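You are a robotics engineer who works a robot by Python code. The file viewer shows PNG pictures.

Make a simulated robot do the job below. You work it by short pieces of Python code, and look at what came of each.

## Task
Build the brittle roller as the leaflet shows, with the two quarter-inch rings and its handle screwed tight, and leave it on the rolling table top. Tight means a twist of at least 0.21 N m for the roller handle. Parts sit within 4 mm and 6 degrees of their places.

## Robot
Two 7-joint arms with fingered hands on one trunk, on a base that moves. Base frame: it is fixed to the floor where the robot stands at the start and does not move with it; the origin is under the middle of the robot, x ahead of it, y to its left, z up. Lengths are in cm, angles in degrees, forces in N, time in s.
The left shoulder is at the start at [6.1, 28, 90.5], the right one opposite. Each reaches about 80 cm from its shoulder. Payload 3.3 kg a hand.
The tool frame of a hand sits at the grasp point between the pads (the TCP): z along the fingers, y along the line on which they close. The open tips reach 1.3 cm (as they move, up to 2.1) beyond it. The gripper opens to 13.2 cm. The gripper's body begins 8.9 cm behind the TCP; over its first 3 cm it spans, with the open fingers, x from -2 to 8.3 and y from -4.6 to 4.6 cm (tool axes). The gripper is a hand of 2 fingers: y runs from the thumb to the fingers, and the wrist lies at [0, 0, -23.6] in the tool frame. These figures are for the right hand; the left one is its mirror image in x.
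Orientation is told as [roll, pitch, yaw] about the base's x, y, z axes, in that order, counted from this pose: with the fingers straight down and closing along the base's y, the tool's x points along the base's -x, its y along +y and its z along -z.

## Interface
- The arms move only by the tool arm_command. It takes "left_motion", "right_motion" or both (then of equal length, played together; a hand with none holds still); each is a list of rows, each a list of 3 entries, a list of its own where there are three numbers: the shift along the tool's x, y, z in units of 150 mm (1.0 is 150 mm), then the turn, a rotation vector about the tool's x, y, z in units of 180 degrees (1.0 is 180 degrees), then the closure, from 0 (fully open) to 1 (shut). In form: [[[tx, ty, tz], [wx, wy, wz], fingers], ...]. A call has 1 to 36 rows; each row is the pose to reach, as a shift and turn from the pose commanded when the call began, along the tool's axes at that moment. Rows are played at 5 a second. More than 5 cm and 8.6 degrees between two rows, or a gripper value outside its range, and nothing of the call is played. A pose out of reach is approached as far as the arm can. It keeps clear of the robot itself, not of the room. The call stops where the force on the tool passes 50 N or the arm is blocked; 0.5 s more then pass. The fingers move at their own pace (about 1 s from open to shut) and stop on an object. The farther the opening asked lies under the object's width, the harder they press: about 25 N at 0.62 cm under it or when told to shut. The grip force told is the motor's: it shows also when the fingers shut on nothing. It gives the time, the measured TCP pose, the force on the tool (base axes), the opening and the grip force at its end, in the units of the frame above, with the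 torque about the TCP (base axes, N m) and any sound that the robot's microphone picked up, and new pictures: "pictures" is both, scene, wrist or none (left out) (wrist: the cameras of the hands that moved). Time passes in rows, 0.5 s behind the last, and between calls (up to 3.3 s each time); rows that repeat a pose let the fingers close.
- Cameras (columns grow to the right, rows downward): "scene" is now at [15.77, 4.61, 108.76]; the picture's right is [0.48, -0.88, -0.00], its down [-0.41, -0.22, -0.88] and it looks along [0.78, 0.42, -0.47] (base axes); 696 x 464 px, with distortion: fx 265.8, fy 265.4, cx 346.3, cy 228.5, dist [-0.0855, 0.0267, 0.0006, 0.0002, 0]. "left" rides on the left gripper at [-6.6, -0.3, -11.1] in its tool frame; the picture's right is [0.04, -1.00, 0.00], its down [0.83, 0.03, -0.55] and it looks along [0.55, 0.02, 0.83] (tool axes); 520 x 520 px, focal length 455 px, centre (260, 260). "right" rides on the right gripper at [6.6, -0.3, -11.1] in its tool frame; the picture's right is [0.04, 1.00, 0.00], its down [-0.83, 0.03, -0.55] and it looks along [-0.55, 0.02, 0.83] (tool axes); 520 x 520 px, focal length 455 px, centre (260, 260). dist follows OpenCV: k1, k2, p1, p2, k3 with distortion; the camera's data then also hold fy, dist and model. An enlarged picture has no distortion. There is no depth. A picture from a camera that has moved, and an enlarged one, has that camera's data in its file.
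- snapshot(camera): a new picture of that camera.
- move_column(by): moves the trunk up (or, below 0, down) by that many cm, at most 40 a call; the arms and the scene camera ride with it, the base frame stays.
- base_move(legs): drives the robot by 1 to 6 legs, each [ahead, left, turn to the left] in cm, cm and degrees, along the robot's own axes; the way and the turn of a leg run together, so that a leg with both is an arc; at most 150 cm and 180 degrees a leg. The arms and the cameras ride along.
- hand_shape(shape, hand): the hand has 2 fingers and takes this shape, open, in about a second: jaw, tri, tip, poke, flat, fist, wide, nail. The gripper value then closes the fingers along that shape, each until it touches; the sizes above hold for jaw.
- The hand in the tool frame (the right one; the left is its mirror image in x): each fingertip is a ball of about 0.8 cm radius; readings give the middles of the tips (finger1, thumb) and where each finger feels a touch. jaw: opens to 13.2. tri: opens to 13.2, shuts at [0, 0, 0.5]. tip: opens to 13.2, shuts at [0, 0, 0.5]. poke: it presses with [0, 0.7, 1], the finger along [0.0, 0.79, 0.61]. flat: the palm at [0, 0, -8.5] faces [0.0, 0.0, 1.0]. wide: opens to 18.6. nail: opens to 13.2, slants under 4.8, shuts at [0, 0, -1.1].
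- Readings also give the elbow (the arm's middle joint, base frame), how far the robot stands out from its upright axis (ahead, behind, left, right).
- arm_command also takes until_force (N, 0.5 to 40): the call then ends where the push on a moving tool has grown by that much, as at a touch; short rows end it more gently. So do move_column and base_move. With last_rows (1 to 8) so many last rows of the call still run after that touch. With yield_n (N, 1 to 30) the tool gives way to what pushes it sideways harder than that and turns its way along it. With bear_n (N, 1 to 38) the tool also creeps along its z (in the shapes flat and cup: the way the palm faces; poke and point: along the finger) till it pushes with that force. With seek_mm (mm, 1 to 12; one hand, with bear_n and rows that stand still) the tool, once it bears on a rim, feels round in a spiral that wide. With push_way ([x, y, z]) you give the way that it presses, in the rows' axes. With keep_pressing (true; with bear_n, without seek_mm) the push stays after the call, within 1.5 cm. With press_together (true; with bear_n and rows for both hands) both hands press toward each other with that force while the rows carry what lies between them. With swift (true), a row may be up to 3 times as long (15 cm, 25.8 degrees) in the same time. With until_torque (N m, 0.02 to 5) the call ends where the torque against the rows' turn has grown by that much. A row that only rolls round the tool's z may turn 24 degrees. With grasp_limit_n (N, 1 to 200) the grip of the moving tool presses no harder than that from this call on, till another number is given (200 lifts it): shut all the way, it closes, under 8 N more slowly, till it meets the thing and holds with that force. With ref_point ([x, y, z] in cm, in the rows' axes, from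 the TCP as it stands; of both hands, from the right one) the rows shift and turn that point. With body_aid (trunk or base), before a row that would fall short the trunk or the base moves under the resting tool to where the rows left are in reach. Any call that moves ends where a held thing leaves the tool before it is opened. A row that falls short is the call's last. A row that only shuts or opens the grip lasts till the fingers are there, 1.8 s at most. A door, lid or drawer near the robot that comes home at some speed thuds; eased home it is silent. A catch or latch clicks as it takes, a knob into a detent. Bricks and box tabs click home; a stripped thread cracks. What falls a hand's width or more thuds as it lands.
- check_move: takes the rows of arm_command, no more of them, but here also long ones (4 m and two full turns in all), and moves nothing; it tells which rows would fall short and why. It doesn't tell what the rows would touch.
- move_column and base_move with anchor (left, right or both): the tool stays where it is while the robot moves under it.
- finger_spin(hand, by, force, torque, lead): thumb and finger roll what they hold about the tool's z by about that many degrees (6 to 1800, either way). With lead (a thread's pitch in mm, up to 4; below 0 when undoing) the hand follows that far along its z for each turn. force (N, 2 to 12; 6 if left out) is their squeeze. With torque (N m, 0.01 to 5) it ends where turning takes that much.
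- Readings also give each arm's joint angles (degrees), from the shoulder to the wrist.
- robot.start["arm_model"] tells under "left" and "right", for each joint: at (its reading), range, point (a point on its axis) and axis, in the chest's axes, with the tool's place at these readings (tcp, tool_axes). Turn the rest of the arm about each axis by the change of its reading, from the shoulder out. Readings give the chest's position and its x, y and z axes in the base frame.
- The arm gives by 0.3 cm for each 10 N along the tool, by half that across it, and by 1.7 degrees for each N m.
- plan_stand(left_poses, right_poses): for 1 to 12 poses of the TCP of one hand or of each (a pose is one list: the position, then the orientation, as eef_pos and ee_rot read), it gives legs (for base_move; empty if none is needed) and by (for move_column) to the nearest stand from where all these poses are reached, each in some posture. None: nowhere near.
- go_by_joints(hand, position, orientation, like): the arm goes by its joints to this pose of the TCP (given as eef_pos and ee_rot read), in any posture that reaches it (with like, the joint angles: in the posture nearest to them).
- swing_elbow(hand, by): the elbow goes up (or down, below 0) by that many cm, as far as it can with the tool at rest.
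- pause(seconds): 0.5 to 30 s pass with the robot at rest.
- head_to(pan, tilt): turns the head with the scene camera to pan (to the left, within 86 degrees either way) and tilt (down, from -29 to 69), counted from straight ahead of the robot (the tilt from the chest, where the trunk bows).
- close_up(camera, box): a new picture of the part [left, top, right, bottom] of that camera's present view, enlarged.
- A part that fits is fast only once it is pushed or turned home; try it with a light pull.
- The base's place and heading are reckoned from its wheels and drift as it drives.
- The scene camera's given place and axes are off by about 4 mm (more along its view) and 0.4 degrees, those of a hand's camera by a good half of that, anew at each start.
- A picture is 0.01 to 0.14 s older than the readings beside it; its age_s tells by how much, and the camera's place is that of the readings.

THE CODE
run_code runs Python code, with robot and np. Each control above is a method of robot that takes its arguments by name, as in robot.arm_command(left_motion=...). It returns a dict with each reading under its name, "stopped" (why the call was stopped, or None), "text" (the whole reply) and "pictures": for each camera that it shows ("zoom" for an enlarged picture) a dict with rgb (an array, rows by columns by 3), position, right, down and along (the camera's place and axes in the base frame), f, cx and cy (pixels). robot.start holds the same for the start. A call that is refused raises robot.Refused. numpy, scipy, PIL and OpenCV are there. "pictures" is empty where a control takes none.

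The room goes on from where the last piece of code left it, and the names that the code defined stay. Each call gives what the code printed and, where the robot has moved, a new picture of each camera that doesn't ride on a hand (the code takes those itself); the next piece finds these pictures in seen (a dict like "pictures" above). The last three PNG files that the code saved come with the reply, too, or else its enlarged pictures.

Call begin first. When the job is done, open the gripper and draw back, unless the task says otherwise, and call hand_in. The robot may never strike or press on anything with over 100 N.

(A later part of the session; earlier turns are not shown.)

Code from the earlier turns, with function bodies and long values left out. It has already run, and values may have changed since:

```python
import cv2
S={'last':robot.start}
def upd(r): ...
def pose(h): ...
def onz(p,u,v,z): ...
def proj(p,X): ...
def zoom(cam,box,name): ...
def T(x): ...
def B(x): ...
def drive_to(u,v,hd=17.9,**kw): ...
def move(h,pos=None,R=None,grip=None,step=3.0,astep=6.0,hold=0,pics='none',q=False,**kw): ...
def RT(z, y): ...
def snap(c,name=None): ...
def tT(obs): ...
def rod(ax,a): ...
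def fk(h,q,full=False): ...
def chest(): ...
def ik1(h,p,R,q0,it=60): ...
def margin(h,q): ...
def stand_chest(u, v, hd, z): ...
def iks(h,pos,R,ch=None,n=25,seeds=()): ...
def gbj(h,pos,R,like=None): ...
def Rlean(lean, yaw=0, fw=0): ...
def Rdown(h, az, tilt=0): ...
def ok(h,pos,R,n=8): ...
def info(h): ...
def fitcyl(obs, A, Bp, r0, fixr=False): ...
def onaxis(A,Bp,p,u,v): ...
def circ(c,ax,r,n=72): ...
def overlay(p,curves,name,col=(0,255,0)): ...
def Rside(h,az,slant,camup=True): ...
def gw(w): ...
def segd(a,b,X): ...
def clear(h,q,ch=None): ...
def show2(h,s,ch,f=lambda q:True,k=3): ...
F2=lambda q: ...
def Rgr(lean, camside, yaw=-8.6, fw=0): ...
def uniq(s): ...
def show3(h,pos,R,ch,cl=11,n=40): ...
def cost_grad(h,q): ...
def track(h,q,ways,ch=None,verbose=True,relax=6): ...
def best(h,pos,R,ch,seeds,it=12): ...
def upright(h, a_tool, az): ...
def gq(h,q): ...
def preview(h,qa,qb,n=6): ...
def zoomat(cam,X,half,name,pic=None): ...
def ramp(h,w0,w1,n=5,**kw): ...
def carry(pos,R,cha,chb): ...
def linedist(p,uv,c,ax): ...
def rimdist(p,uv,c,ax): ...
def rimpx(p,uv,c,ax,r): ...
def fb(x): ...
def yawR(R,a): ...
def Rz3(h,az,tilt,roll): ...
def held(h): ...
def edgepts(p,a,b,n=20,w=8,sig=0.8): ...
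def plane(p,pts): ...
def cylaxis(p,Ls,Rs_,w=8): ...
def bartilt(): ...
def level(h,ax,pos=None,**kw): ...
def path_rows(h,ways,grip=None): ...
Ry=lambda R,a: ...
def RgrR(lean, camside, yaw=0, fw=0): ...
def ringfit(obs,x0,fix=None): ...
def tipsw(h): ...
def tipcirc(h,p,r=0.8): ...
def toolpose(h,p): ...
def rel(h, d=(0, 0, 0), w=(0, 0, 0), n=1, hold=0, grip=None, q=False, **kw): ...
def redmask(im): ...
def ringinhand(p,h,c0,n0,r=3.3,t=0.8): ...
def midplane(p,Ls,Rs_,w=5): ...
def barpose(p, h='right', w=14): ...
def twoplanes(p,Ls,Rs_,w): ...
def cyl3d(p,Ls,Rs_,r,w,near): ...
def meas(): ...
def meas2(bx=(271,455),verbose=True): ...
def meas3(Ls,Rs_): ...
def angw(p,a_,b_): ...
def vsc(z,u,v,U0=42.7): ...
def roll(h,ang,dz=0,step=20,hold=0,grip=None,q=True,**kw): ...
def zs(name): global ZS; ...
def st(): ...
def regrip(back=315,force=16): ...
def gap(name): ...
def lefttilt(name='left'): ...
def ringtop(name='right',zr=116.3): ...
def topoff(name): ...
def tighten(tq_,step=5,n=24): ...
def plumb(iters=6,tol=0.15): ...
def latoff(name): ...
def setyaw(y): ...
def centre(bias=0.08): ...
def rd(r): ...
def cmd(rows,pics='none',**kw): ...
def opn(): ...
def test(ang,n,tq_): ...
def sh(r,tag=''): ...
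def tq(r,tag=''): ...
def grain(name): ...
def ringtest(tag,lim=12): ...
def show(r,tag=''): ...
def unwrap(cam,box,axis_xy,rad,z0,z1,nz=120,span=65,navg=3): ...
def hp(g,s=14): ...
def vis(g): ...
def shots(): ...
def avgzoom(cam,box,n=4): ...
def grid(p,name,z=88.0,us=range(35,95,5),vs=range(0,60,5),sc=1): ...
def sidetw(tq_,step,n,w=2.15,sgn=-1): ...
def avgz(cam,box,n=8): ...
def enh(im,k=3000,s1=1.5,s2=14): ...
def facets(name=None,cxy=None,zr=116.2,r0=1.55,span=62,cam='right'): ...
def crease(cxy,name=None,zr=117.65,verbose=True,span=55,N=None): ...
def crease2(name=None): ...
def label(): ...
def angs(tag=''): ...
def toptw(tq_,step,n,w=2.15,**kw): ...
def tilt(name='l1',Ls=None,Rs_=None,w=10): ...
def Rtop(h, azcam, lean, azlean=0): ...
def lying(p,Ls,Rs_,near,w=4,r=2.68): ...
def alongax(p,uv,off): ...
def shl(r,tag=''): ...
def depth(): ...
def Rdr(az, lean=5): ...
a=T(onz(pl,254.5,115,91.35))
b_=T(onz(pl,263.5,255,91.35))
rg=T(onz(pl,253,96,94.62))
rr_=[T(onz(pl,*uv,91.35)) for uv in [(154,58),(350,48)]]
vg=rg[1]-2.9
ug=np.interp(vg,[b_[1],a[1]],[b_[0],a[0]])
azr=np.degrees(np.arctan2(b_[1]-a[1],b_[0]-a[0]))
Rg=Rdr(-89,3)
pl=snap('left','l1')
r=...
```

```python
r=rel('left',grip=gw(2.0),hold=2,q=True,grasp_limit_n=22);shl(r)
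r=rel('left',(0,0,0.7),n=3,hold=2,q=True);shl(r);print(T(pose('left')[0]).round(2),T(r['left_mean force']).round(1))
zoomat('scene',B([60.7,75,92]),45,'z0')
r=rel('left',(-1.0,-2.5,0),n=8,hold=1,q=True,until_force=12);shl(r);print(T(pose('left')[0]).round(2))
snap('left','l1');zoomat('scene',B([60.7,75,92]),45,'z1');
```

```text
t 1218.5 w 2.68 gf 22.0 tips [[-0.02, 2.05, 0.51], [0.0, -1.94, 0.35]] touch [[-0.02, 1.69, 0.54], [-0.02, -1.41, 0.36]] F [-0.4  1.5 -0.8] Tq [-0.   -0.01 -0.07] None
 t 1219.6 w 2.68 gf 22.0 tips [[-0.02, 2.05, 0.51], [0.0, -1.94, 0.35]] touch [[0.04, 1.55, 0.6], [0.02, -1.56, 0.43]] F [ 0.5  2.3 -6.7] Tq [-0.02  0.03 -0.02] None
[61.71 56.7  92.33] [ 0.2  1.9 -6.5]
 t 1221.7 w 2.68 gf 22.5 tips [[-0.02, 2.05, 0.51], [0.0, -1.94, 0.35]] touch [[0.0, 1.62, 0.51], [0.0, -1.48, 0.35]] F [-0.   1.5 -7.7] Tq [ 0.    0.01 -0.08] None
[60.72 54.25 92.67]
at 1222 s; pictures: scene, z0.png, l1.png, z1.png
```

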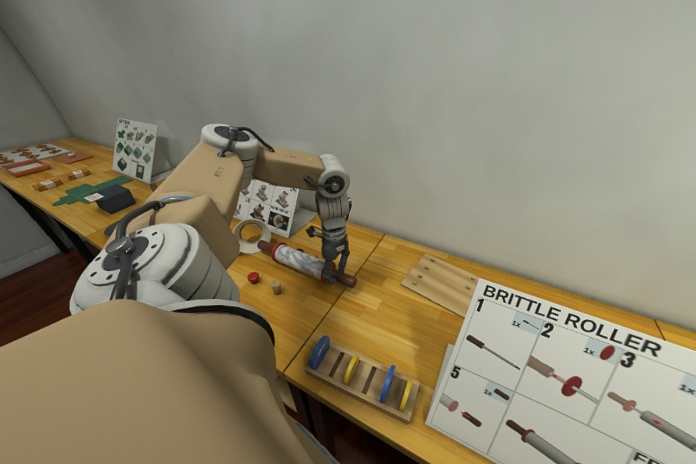

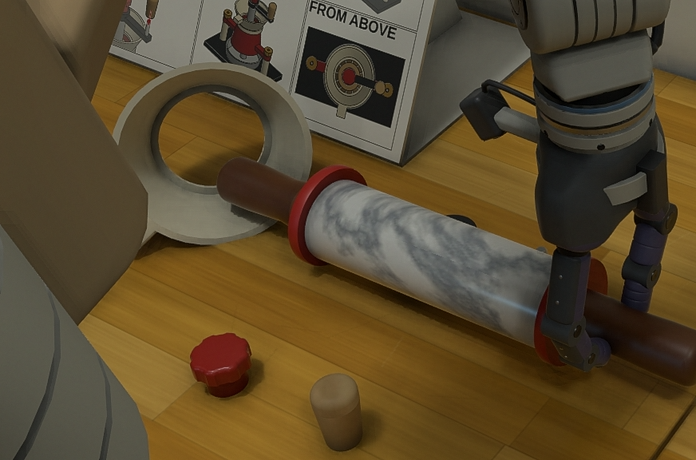

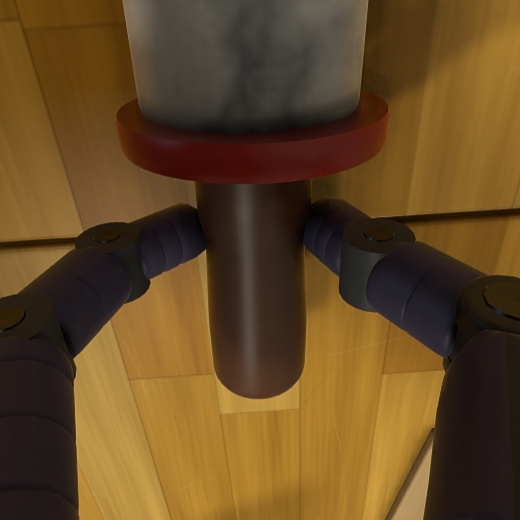

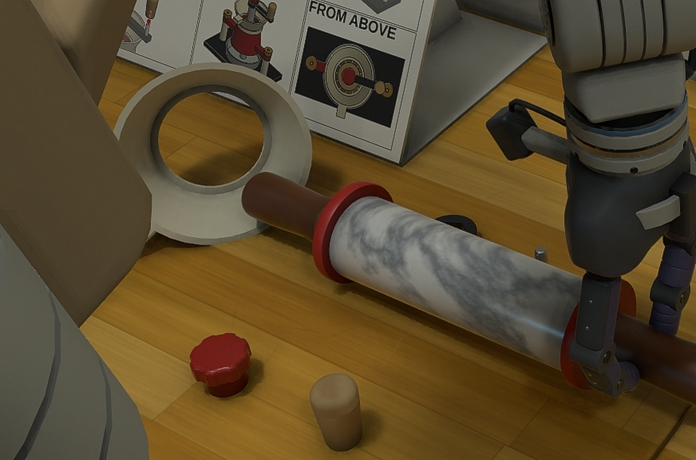

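```python
def findring(near,name='z1',half=30):
    zz=zoomat('scene',B(near),half,name);im=zz['rgb'].astype(float)
    m=((im[...,0]>2.0*im[...,1])&(im[...,0]>2.0*im[...,2])&(im[...,0]>60)).astype(np.uint8)
    n,lab,stt,cen=cv2.connectedComponentsWithStats(m);out=[]
    for i in range(1,n):
        if stt[i,4]>300: out.append((T(onz(zz,stt[i,0]+stt[i,2]/2,stt[i,1]+stt[i,3]/2,91.35)).round(1),stt[i,2:5]))
    for o in out: print('   red blob',*o)
    return zz
findring([60.7,72,92],'z0',45)
r=rel('left',(-1.7,-1.0,0),n=8,hold=1,q=True,until_force=12);shl(r);print(T(pose('left')[0]).round(2))
zz=findring([60.7,72,92],'z1',45);snap('left','l1');
```

```text
red blob [73.7 97.3 91.4] [ 27  22 396]
   red blob [60.8 75.8 91.4] [  71   99 1340]
   red blob [48.6 74.5 91.4] [  61   54 2468]
 t 1223.7 w 2.7 gf 22.3 tips [[-0.02, 2.05, 0.51], [0.0, -1.94, 0.35]] touch [[0.02, 1.6, 0.4], [0.01, -1.51, 0.42]] F [ 1.6  1.1 -6.1] Tq [-0.02 -0.05 -0.23] None
[59.06 53.19 92.58]
   red blob [73.7 97.3 91.4] [ 27  22 399]
   red blob [60.1 74.9 91.4] [  75   98 1375]
   red blob [48.6 74.5 91.4] [  61   54 2468]
at 1224 s; pictures: scene, z0.png, z1.png, l1.png
```

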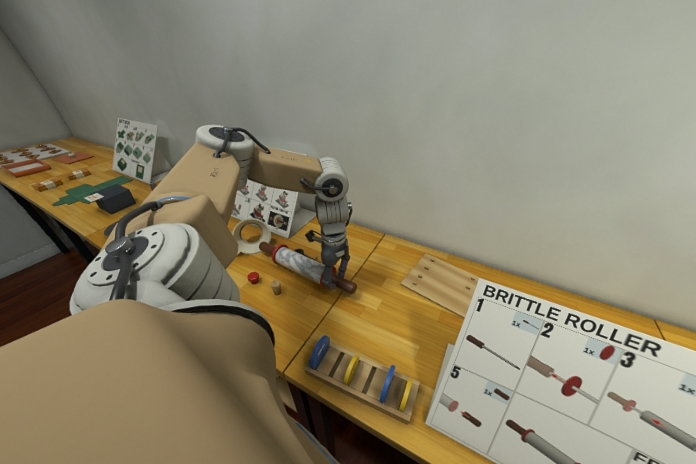

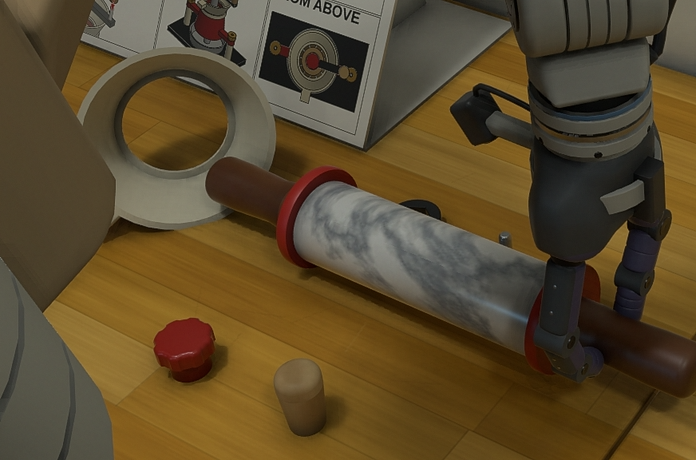

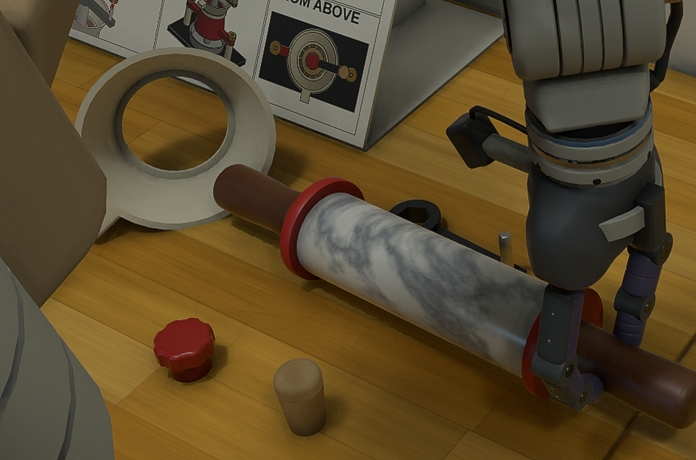

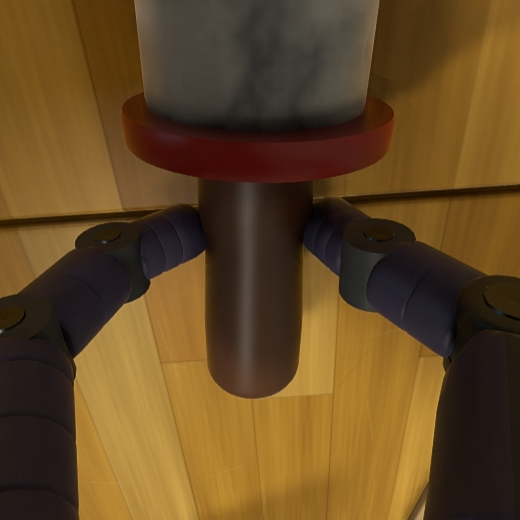

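```python
print('hub',T(onz(zz,416,211,89.2)).round(1),'post base',T(onz(zz,505,264,88.6)).round(1),'ring bottom',T(onz(zz,303,278,88.3)).round(1),'handle end',T(onz(zz,228,186,91.3)).round(1),'knob',T(onz(zz,305,425,88)).round(1))
pL=pose('left')[0];print('TCP',T(pL),proj(zz,pL))
r=rel('left',(-0.5,-0.5,0),w=(0,0,5),n=6,hold=2,q=True,until_force=12);shl(r);print(T(pose('left')[0]).round(2))
zz=findring([60.7,72,92],'z1',45);snap('left','l1');
```

```text
hub [66.3 72.1 89.2] post base [65.5 64.4 88.6] ring bottom [58.3 75.  88.3] handle end [60.3 82.6 91.3] knob [49.5 67.  88. ]
TCP [59.0579516  53.19298594 92.58      ] [597.94248203 350.27838944]
 t 1225.8 w 2.02 gf 4.6 tips [[0.02, 1.37, 0.33], [0.04, -1.26, 0.24]] touch [[0.53, 1.3, 1.16], [-0.28, -1.09, 0.99]] F [-2.6  1.7  9.3] Tq [ 0.01  0.06 -0.06] stopped in row 8 (left hand): the force on the tool changed by as much as was asked; the commanded pose now lies on the row's line, as far along as the tool got
[58.43 52.58 93.45]
   red blob [73.7 97.3 91.4] [ 28  22 400]
   red blob [58.3 74.4 91.4] [  73  101 1324]
   red blob [48.6 74.5 91.4] [  61   54 2456]
   red blob [55.4 55.2 91.4] [ 15  39 374]
at 1226 s; pictures: scene, z1.png, l1.png
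```

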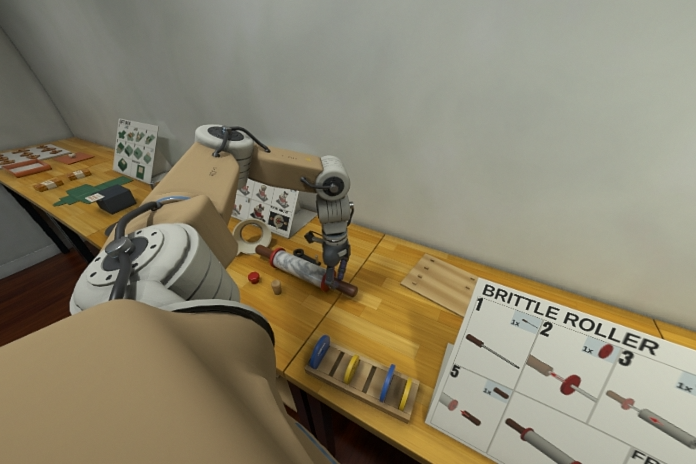

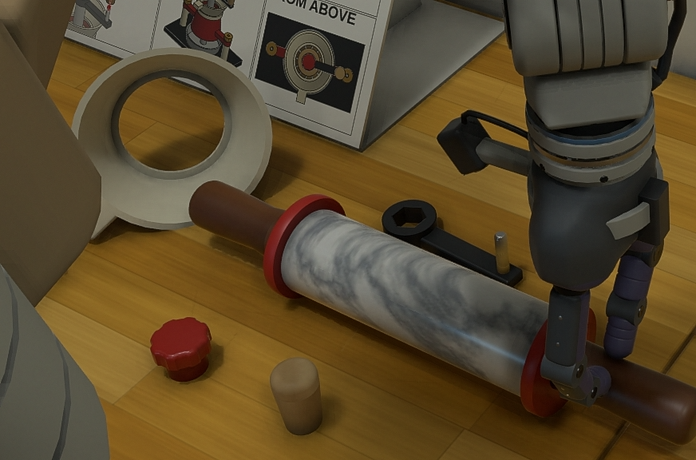

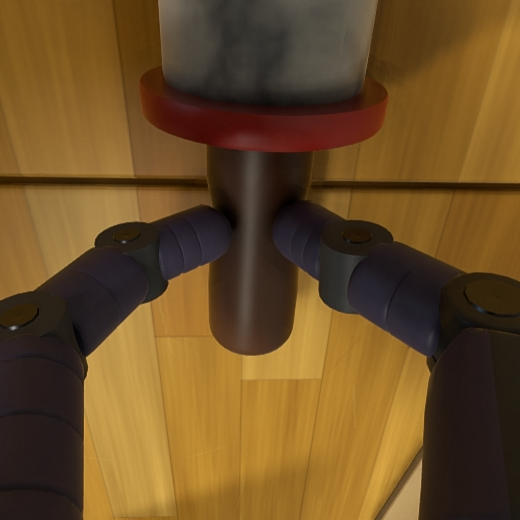

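```python
r=rel('left',(0,0,1.2),n=3,hold=1,q=True);r=ramp('left',2.2,5.6,4);shl(r)
move('left',B([58.4,52.6,96]),Rdr(-88,3),hold=2)
pl=snap('left','l1');
```

```text
w 5.51 None
 t 1229.4 w 5.51 gf 0.1 tips [[-0.05, 3.45, 0.42], [-0.03, -3.63, 0.5]] touch None F [-0.   0.3  0. ] Tq [ 0.   -0.02 -0.01] None
left at T [58.57 52.77 96.06] err [0.17 0.17 0.06] aerr 0.2 F [0.5 0.3 0.9] w 5.51 gf 0.0 stop None
   > left joints allow a turn about the tool's z of: [130.0, -210.0]
   > stops so far: 1, the hardest at 63 N
at 1230 s; pictures: scene, l1.png
```

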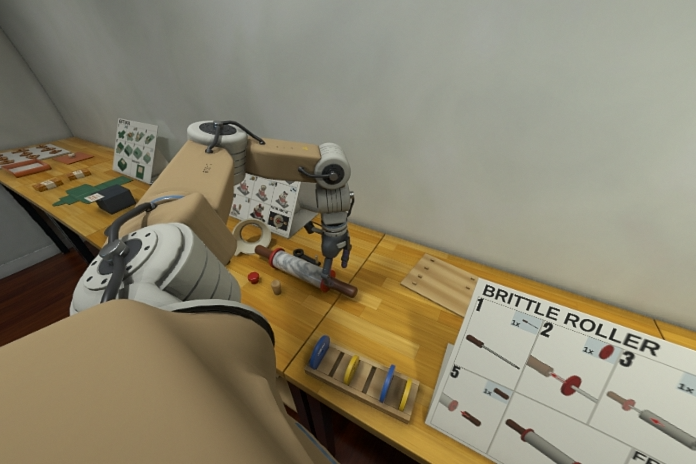

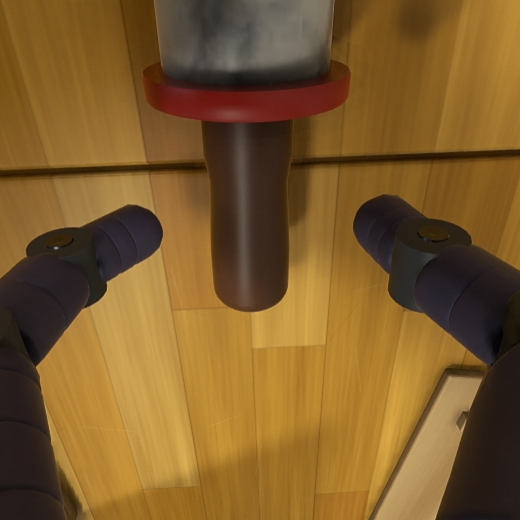

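```python
a=T(onz(pl,247,140,91.7));b_=T(onz(pl,251,280,91.7));rg=T(onz(pl,248,121,94.9));print(a.round(2),b_.round(2),'ring outer top',rg.round(2))
vg=rg[1]-2.9;ug=np.interp(vg,[b_[1],a[1]],[b_[0],a[0]]);azr=np.degrees(np.arctan2(b_[1]-a[1],b_[0]-a[0]));print(ug,vg,azr)
Rg=Rdr(azr,2)
move('left',B([ug,vg,91.55]),Rg,step=0.9,hold=2,until_force=4)
snap('left','l0')
r=ramp('left',5.6,3.6,3,grasp_limit_n=20)
r=rel('left',grip=gw(2.2),hold=3,q=True,grasp_limit_n=20);shl(r)
snap('left','l1')
zt=zoom('scene',[330,230,510,410],'z1');grid(zt,'z1',sc=1.4)
```

```text
[58.19 54.15 91.7 ] [58.23 48.19 91.7 ] ring outer top [58.16 55.73 94.9 ]
58.19716512625219 52.82998523120279 -89.64940749986505
left at T [58.16 52.78 91.52] err [-0.04 -0.05 -0.03] aerr 0.3 F [ 0.6 -0.5  0.9] w 5.51 gf 0.1 stop None
   > left joints allow a turn about the tool's z of: [130.0, -210.0]
   > stops so far: 1, the hardest at 63 N
w 3.56 None
 t 1235.7 w 2.75 gf 20.1 tips [[-0.03, 2.01, 0.41], [0.04, -2.21, 0.42]] touch [[0.02, 1.53, 0.42], [0.03, -1.66, 0.34]] F [ 1.5  0.2 -0.3] Tq [ 0.03 -0.02 -0.01] None
at 1236 s; pictures: scene, l0.png, l1.png, z1.png
```

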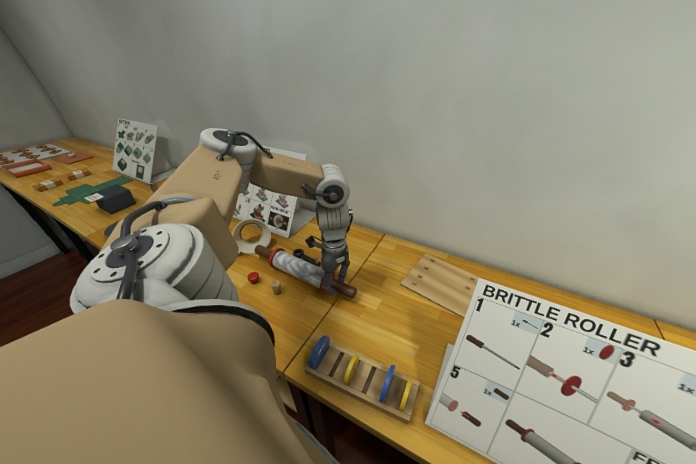

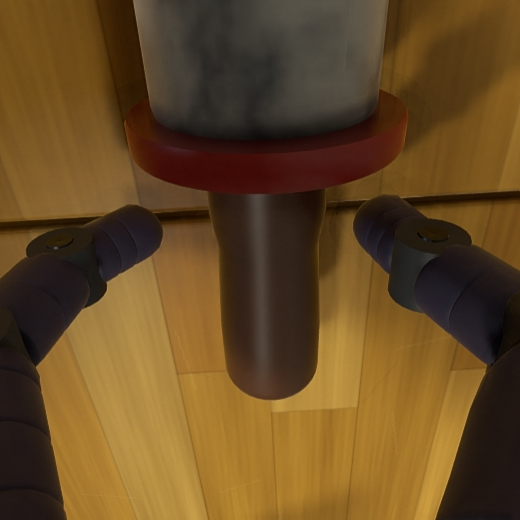

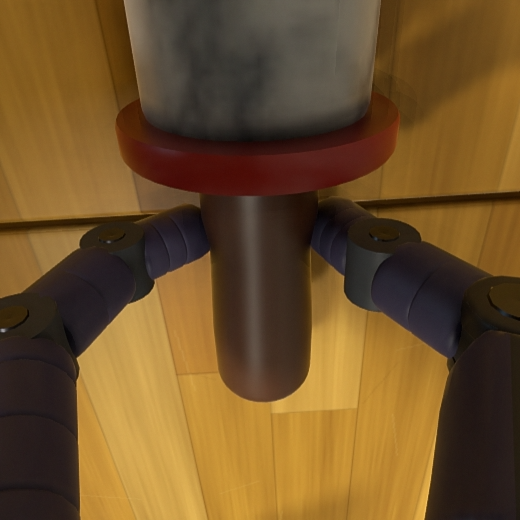

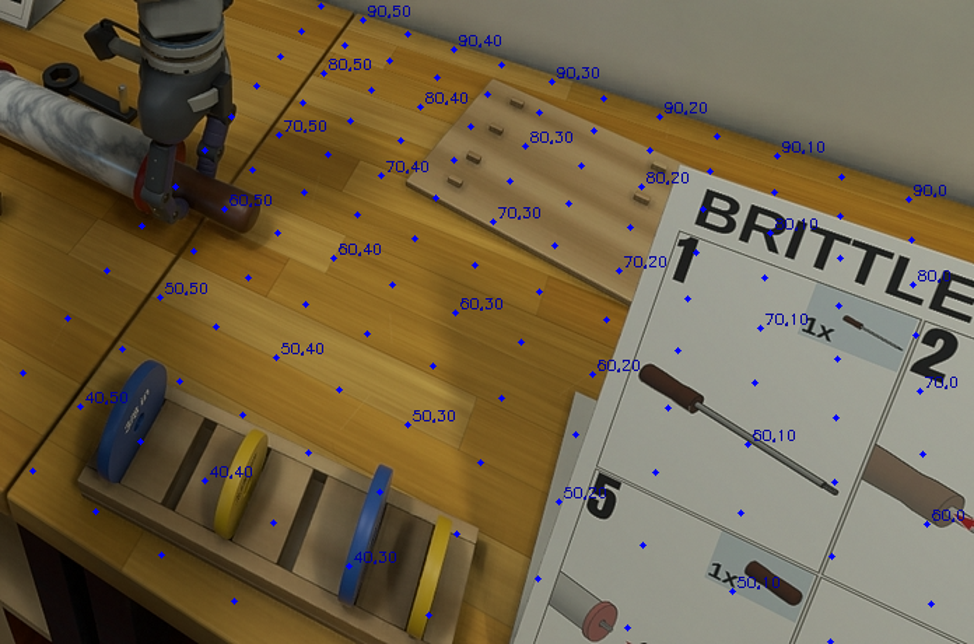

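```python
r=rel('left',(0,0,0.4),n=2,hold=1,q=True);shl(r)
r=rel('left',(0,-7,0),n=14,hold=1,q=True,until_force=14);shl(r);print(T(pose('left')[0]).round(2))
if not r['stopped'] and r.get('left_touch') and r['left_grip_width']>2.55:
    r=rel('left',(0,-7,0),n=14,hold=1,q=True,until_force=14);shl(r);print(T(pose('left')[0]).round(2))
snap('left','l1');zz=findring([59,60,92],'z1',60)
```

```text
t 1236.4 w 2.74 gf 19.7 tips [[-0.03, 2.01, 0.41], [-0.01, -2.16, 0.47]] touch [[0.01, 1.52, 0.44], [0.04, -1.79, 0.37]] F [-0.1  0.8 -4.6] Tq [-0.03  0.04 -0.06] None
 t 1239.8 w 2.74 gf 20.0 tips [[-0.03, 2.01, 0.41], [-0.01, -2.16, 0.47]] touch [[0.01, 1.49, 0.33], [0.03, -1.75, 0.39]] F [ 0.1  0.8 -6.5] Tq [-0.03  0.04 -0.02] None
[58.19 45.72 91.91]
 t 1243.1 w 2.74 gf 20.5 tips [[-0.03, 2.01, 0.41], [-0.01, -2.16, 0.47]] touch [[-0.02, 1.45, 0.44], [0.03, -1.66, 0.54]] F [ 0.   2.1 -6.4] Tq [0.03 0.05 0.  ] None
[58.08 38.68 92.03]
   red blob [58.1 60.1 91.4] [  58   82 1050]
   red blob [48.6 74.5 91.4] [  45   41 1357]
   red blob [59.7 42.2 91.4] [ 27  45 428]
at 1243 s; pictures: scene, l1.png, z1.png
```

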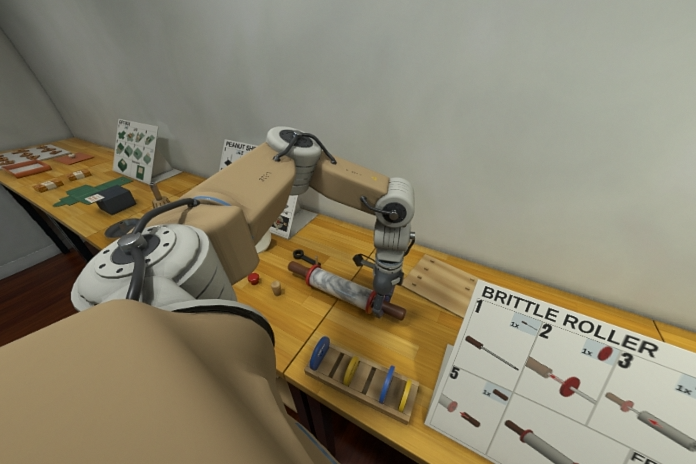

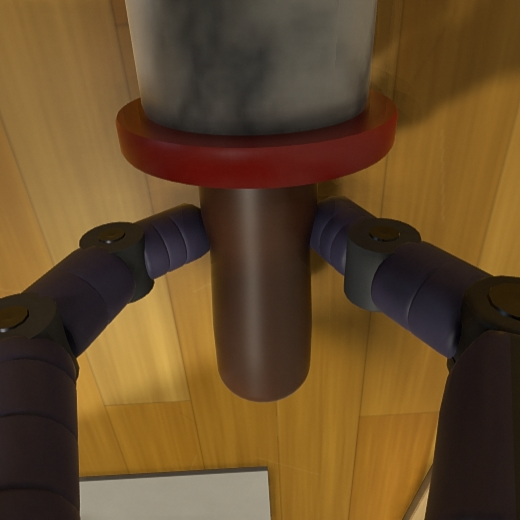

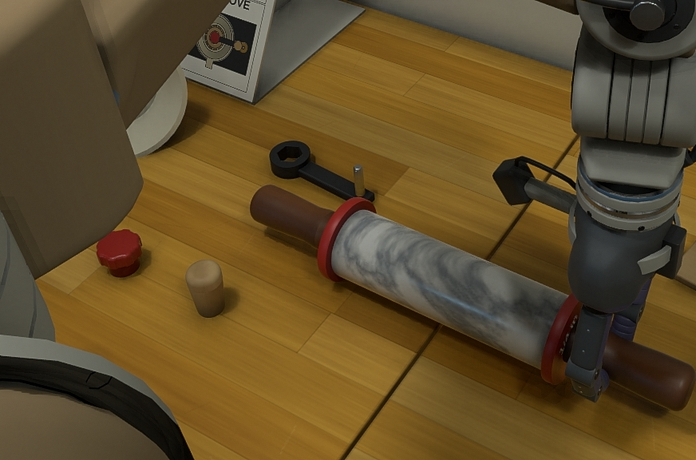

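```python
P=T(pose('left')[0]);TR=P[:2]+[0,22.3];goal=np.array([63.6,27.3]);ways=[];n=26;P0=P[:2].copy()
for i in range(1,n+1):
    p_=P0+(goal-P0)*i/n;d=p_-TR;d/=np.linalg.norm(d);TR=p_-22.3*d;az=np.degrees(np.arctan2(d[1],d[0]))
    ways.append((B([p_[0],p_[1],91.9]),Rdr(az,2),1))
print(TR,az)
track('left',S['last']['left_joint angles'],[w[:2] for w in ways[5::10]])
rows=path_rows('left',ways);rows+=[rows[-1]]
r=upd(robot.arm_command(left_motion=rows,until_force=14,pictures='none'));shl(r);print(T(pose('left')[0]).round(2),r['left_joint angles'])
snap('left','l1');zz=findring([60,42,98],'z1',85)
```

```text
[59.36591327 49.1943488 ] -79.05483969221235
   [59. 36. 92.] m19 err0.0 cl 15.6 [  95.   43. -119.   90.  -64.    2.  -15.] elbow [ 49.  52. 131.]
   [61. 32. 92.] m20 err0.0 cl 12.4 [  94.   33. -120.   78.  -63.    7.  -11.] elbow [ 50.  47. 131.]
   [64. 27. 92.] m21 err0.0 cl 10.3 [  93.   21. -121.   62.  -63.   14.  -10.] elbow [ 50.  41. 130.]
 t 1248.9 w 2.74 gf 19.7 tips [[-0.03, 2.01, 0.41], [-0.01, -2.16, 0.47]] touch [[-0.06, 1.52, 0.37], [-0.02, -1.7, 0.49]] F [-1.7  1.6 -5.9] Tq [-0.02  0.07  0.01] None
[63.63 27.17 91.97] [91.1, 23.0, -114.5, 62.2, -68.2, 9.8, -12.8]
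Traceback (most recent call last):
  File "code239", line 9, in <module>
    snap('left','l1');zz=findring([60,42,98],'z1',85)
    ~~~~^^^^^^^^^^^^^
  File "code10", line 37, in snap
    p=robot.snapshot(camera=c)['pictures'][c]; name=name or c; P[name]=p; save(p,name+'.png'); return p
                                                               ~^^^^^^
IndexError: only integers, slices (`:`), ellipsis (`...`), numpy.newaxis (`None`) and integer or boolean arrays are valid indices
at 1249 s; pictures: scene
```

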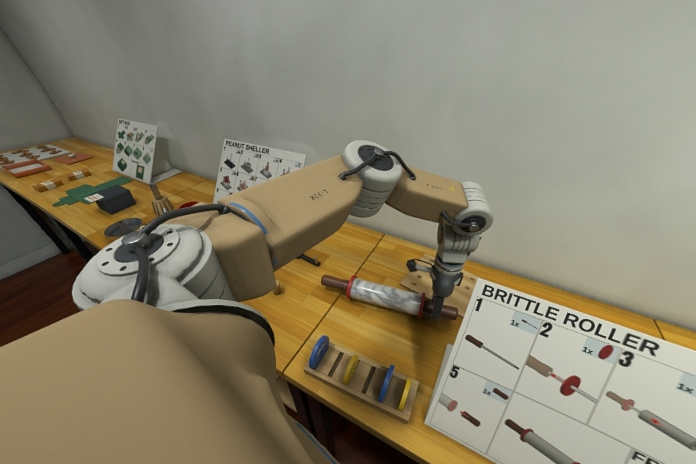

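```python
P={}
snap('left','l0')
r=rel('left',(0,0,-0.45),n=3,hold=2,q=True);shl(r)
r=ramp('left',2.4,5.4,6);shl(r)
r=rel('left',(0,0.5,9),n=6,hold=2)
snap('left','l1');zz=findring([60,42,94],'z1',85)
```

```text
t 1250.0 w 2.74 gf 19.6 tips [[-0.03, 2.01, 0.41], [-0.01, -2.16, 0.47]] touch [[0.04, 1.52, 0.39], [0.1, -1.69, 0.51]] F [ 0.5  0.3 -3.2] Tq [ 0.01  0.02 -0.06] None
w 5.36 None
 t 1253.0 w 5.36 gf 0.0 tips [[0.03, 3.37, 0.47], [0.03, -3.49, 0.48]] touch None F [ 0.7 -0.4 -0.2] Tq [ 0.01 -0.   -0.04] None
left at T [ 63.47  27.74 100.51] F [-0.3 -1.3  0.9] mean [ 0.   0.1 -0. ] T [-0.   -0.01 -0.02] w 5.36 gf 0.1 stop None
   red blob [59.5 48.1 91.4] [ 28  62 551]
at 1255 s; pictures: scene, l0.png, l1.png, z1.png
```

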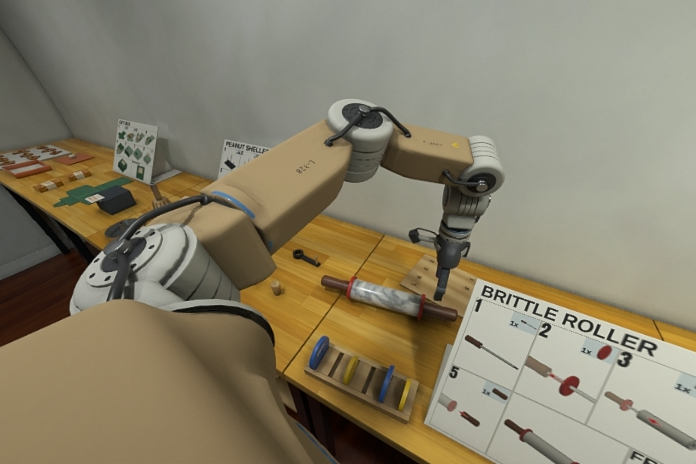

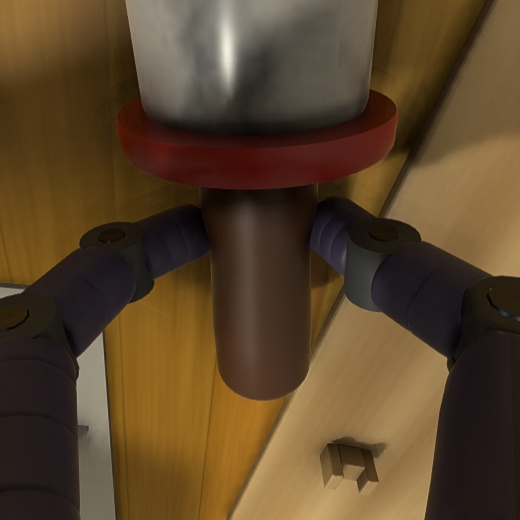

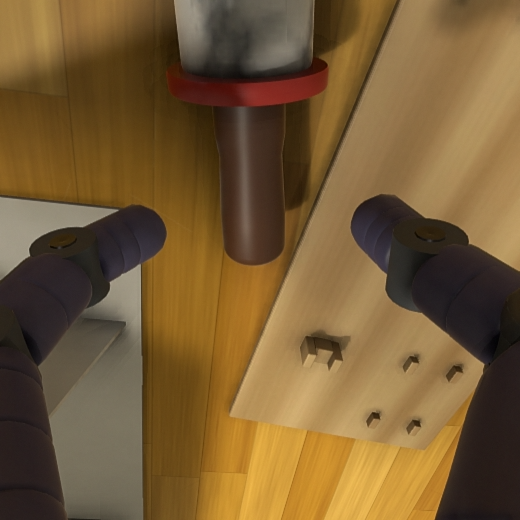

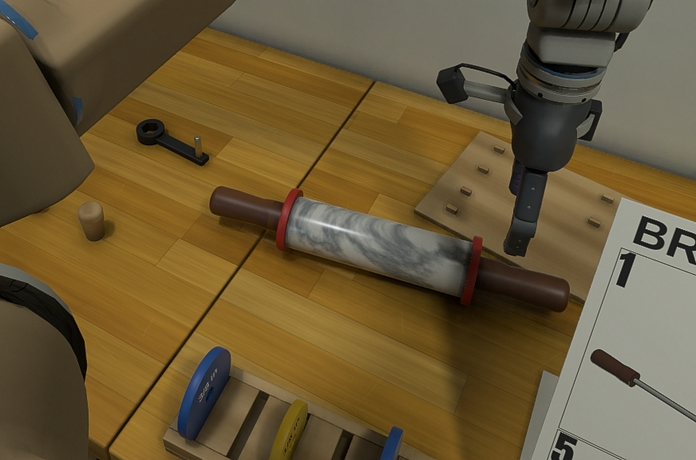

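```python
pl=P['l1']
print('tray edge',[T(onz(pl,*uv,88.3)).round(1) for uv in [(395,0),(300,235),(230,412)]],'plate',[T(onz(pl,*uv,88.2)).round(1) for uv in [(0,197),(141,300),(143,515)]],'gusset',T(onz(pl,125,322,88.3)).round(1))
print('handle',T(onz(pl,249,120,91.6)).round(1),T(onz(pl,254,240,91.6)).round(1),'end',T(onz(pl,254,265,92.2)).round(1))
move('left',B([60,40,103]),Rdr(-79,2),q=True)
move('left',B([58.9,52,98]),Rdr(-79,2),hold=2)
pl=snap('left','l1');
```

```text
tray edge [array([69.1, 33.8, 88.3]), array([67.3, 21.3, 88.3]), array([65. ,  4.7, 88.3])] plate [array([50.3, 21.4, 88.2]), array([58. , 15.1, 88.2]), array([ 58.4, -11.5,  88.2])] gusset [57.  13.1 88.3]
handle [63.2 28.6 91.6] [64.3 22.5 91.6] end [64.4 21.4 92.2]
left at T [58.98 52.02 97.72] err [ 0.08  0.02 -0.28] aerr 0.1 F [ 0.3 -0.7 -0.1] w 5.36 gf 0.0 stop None
   > left joints allow a turn about the tool's z of: [140.0, -200.0]
   > stops so far: 1, the hardest at 63 N
at 1259 s; pictures: scene, l1.png
```

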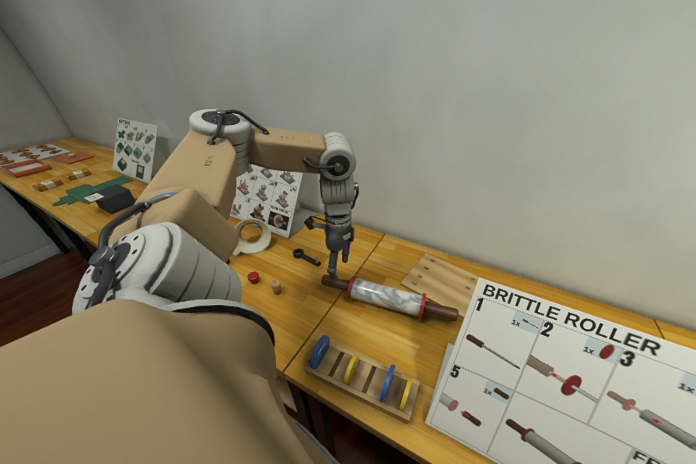

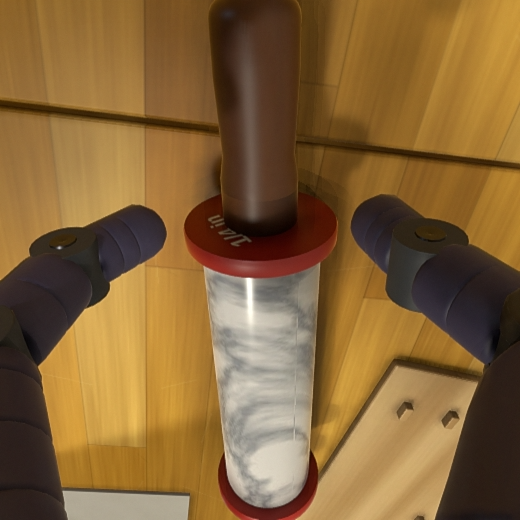

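```python
a=T(onz(pl,255,30,91.7));b_=T(onz(pl,259,190,91.7));rg=T(onz(pl,261,261,94.9));print(a.round(2),b_.round(2),'ring outer top',rg.round(2))
x,ax=lying(pl,[((205,280),(226,470))],[((319,280),(310,470))],B([60.5,42,91.5]),w=4);axT=T(ax)*np.sign(-T(ax)[1]);azr=np.degrees(np.arctan2(axT[1],axT[0]))
vg=rg[1]+2.9;ug=np.interp(vg,[b_[1],a[1]],[b_[0],a[0]]);print(ug,vg,azr)
Rg=Rdr(azr,2)
move('left',B([ug,vg,91.6]),Rg,step=0.9,hold=2,until_force=4)
snap('left','l0')
r=ramp('left',5.4,3.6,3,grasp_limit_n=8)
r=rel('left',grip=gw(2.5),hold=3,q=True,grasp_limit_n=8);shl(r)
for i in range(4):
    r=upd(robot.pause(seconds=0.5));shl(r)
snap('left','l1');
```

```text
[58.31 56.7  91.7 ] [59.32 50.84 91.7 ] ring outer top [59.49 49.45 94.9 ]
axis pt [60.89 42.07 91.56] dir [ 0.174 -0.985  0.002] (20, 20)
59.05995560699442 52.347497295564835 -79.98410891718123
left at T [58.91 52.25 91.72] err [-0.15 -0.1   0.12] aerr 0.5 F [ 1.5  0.4 -0.3] w 5.36 gf 0.1 stop None
   > left joints allow a turn about the tool's z of: [140.0, -200.0]
   > stops so far: 1, the hardest at 63 N
w 3.72 None
 t 1264.8 w 2.78 gf 7.8 tips [[0.0, 1.8, 0.27], [-0.04, -1.65, 0.18]] touch None F [ 0.  -0.6  8.9] Tq [0.05 0.23 0.01] None
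 t 1265.4 w 2.74 gf 8.4 tips [[0.0, 1.8, 0.27], [-0.04, -1.65, 0.18]] touch [[-0.03, 1.6, 1.13], [-0.01, -1.32, 0.42]] F [-1.3  0.6 22.9] Tq [-0.03 -0.13  0.11] None
 t 1266.1 w 2.73 gf 7.8 tips [[0.0, 1.8, 0.27], [-0.04, -1.65, 0.18]] touch [[0.03, 1.53, 1.07], [-0.03, -1.24, 0.35]] F [-0.7 -0.2 11.9] Tq [0.02 0.14 0.02] None
 t 1266.8 w 2.73 gf 8.3 tips [[0.0, 1.8, 0.27], [-0.04, -1.65, 0.18]] touch [[0.41, 1.58, 1.13], [-0.02, -1.33, 0.45]] F [-2.   0.9 23.1] Tq [-0.05 -0.14  0.03] None
 t 1267.4 w 2.73 gf 7.6 tips [[0.0, 1.8, 0.27], [-0.04, -1.65, 0.18]] touch [[0.41, 1.61, 1.06], [0.09, -1.38, 0.43]] F [-1.  -0.8 11.8] Tq [ 0.05  0.08 -0.02] None
at 1268 s; pictures: scene, l0.png, l1.png
```

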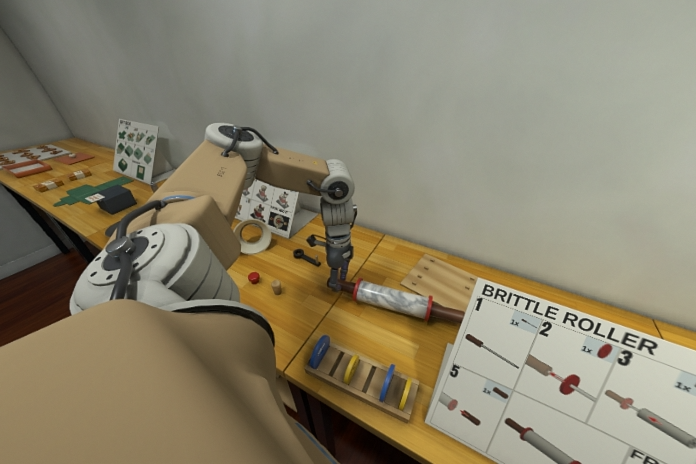

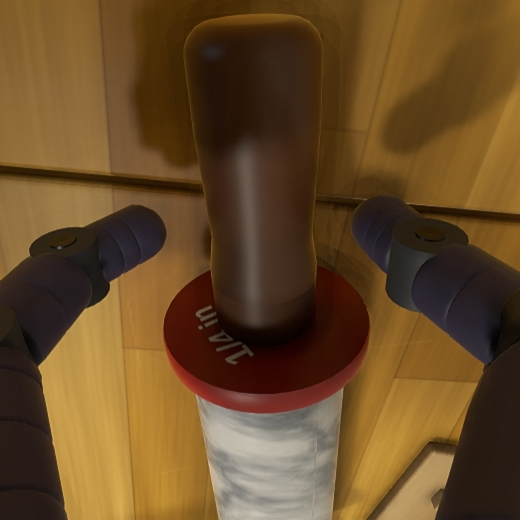

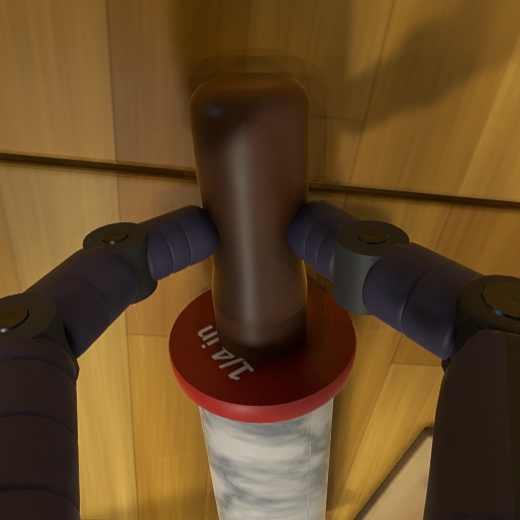

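```python
r=ramp('left',2.8,5.6,5);shl(r)
r=rel('left',(0,0,6),n=5,hold=2)
pl=snap('left','l1');zz=findring([60,40,92],'z1',70)
```

```text
w 5.54 None
 t 1273.5 w 5.54 gf 0.0 tips [[-0.05, 3.66, 0.44], [-0.02, -3.58, 0.54]] touch None F [0.2 0.  0.6] Tq [ 0.01 -0.01 -0.01] None
left at T [58.96 52.26 97.63] F [ 0.8 -0.8  0.1] mean [-0.1 -0.2  0. ] T [ 0.02 -0.02  0.  ] w 5.54 gf 0.0 stop None
   red blob [59.9 43.8 91.4] [ 32  78 865]
   red blob [63.1 25.  91.4] [ 26  84 967]
at 1275 s; pictures: scene, l1.png, z1.png
```

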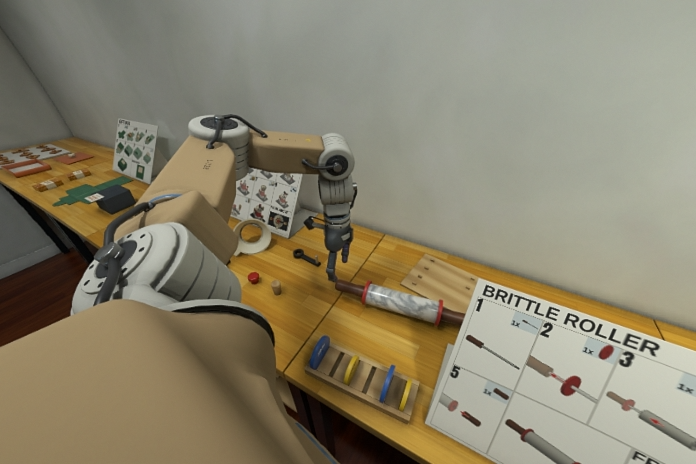

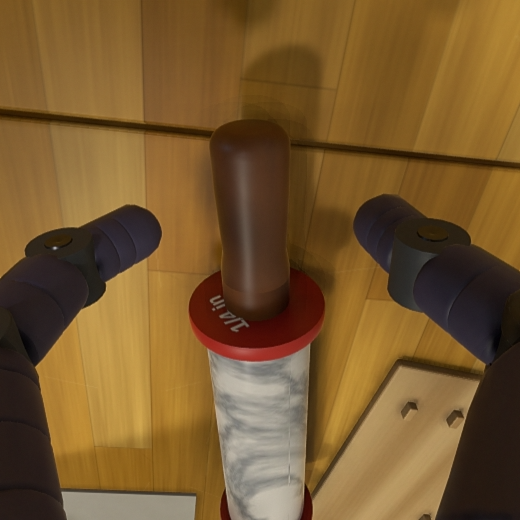

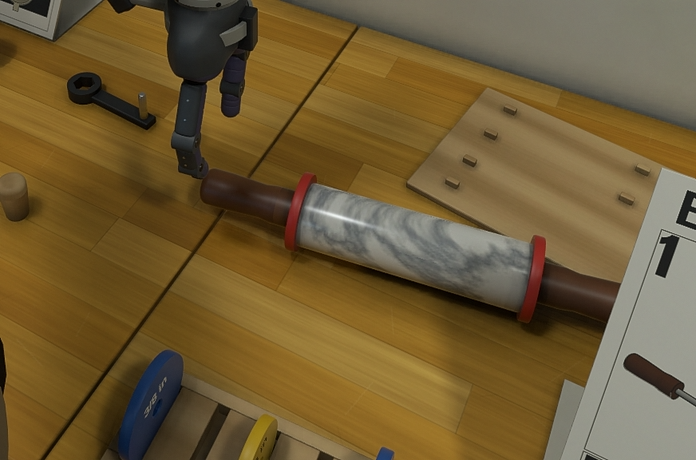

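```python
x,ax=lying(pl,[((209,362),(228,500))],[((310,362),(305,490))],B([61,38,91.5]),w=4);axT=T(ax)*np.sign(-T(ax)[1]);azr=np.degrees(np.arctan2(axT[1],axT[0]))
rg=T(onz(pl,258,347,94.9));xT=T(x);ring=xT+axT*((rg-xT)@axT);end=ring-axT*8.6;print('ring outer',ring.round(2),'end',end.round(2),azr)
print('seam',T(onz(pl,50,115,88)).round(1),T(onz(pl,450,158,88)).round(1))
Rp=Rdr(azr,0);st_=end-axT*2.6
move('left',B([st_[0],st_[1],97]),Rp,grip=gw(0.6),hold=2,q=True,grasp_limit_n=8)
move('left',B([st_[0],st_[1],91.8]),Rp,step=0.9,hold=2,until_force=4)
snap('left','l0');
```

```text
axis pt [61.08 38.01 91.52] dir [ 0.161 -0.987  0.009] (20, 20)
ring outer [59.92 45.16 91.46] end [58.53 53.65 91.39] -80.74908420761288
seam [49.9 51.7 88. ] [68.6 51.9 88. ]
left at T [58.21 56.12 91.75] err [ 0.09 -0.1  -0.05] aerr 0.1 F [-0.3 -0.   0.9] w 0.45 gf 0.0 stop None
   > left joints allow a turn about the tool's z of: [130.0, -210.0]
   > stops so far: 1, the hardest at 63 N
at 1279 s; pictures: scene, l0.png
```

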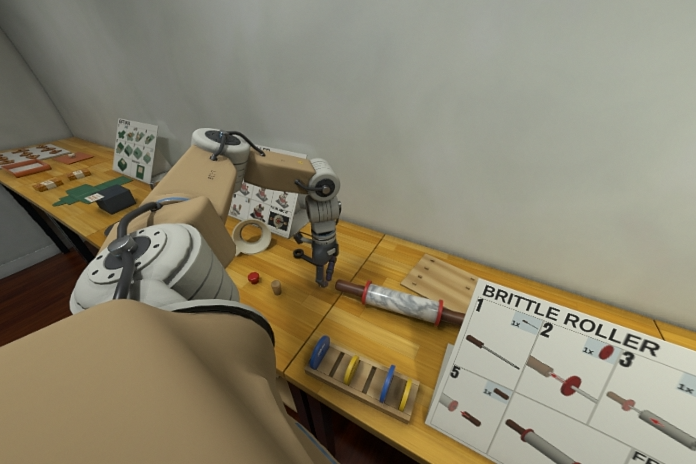

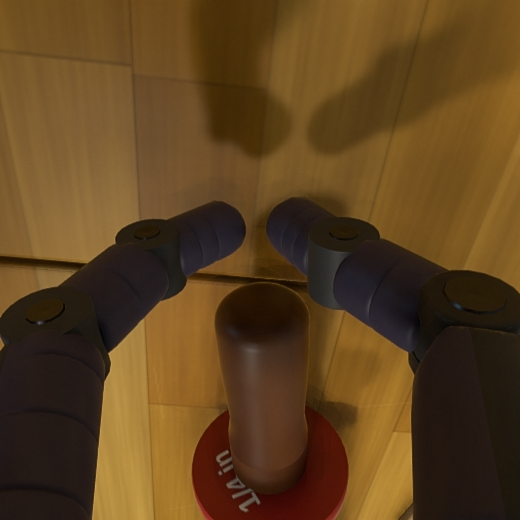

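```python
dv=np.array([np.cos(np.radians(-78)),np.sin(np.radians(-78)),0])
r=rel('left',tuple(dv*3.6),n=14,hold=1,q=True,until_force=12);shl(r);print(T(pose('left')[0]).round(2))
snap('left','l0');zz=findring([60,38,92],'z0',70)
if not r['stopped']:
    r=rel('left',tuple(dv*2.4),n=10,hold=1,q=True,until_force=12);shl(r);print(T(pose('left')[0]).round(2))
rel('left',tuple(-dv*1.5),n=3,q=True);rel('left',(0,0,8),n=4,hold=2)
zz=findring([60,38,92],'z1',70)
```

```text
t 1282.5 w 0.46 gf 0.0 tips [[-0.07, 1.16, 0.45], [-0.03, -1.05, 0.5]] touch None F [-0.6  2.8  0.6] Tq [ 0.01 -0.06 -0.03] None
[59.06 52.61 91.9 ]
   red blob [60.  42.4 91.4] [ 30  78 849]
   red blob [63.3 23.5 91.4] [ 25  85 989]
 t 1284.9 w 0.46 gf 0.0 tips [[-0.07, 1.16, 0.45], [-0.03, -1.05, 0.5]] touch None F [-1.   1.3 -0.2] Tq [ 0.02  0.02 -0.05] None
[59.44 50.21 91.87]
left at T [59.12 51.75 99.96] F [-1.  -0.4 -0.5] mean [-0.3  0.2  0.4] T [-0.02 -0.   -0.04] w 0.46 gf 0.1 stop None
   red blob [60.2 39.9 91.4] [ 27  80 852]
   red blob [63.9 21.  91.4] [  25   86 1060]
at 1287 s; pictures: scene, l0.png, z0.png, z1.png
```

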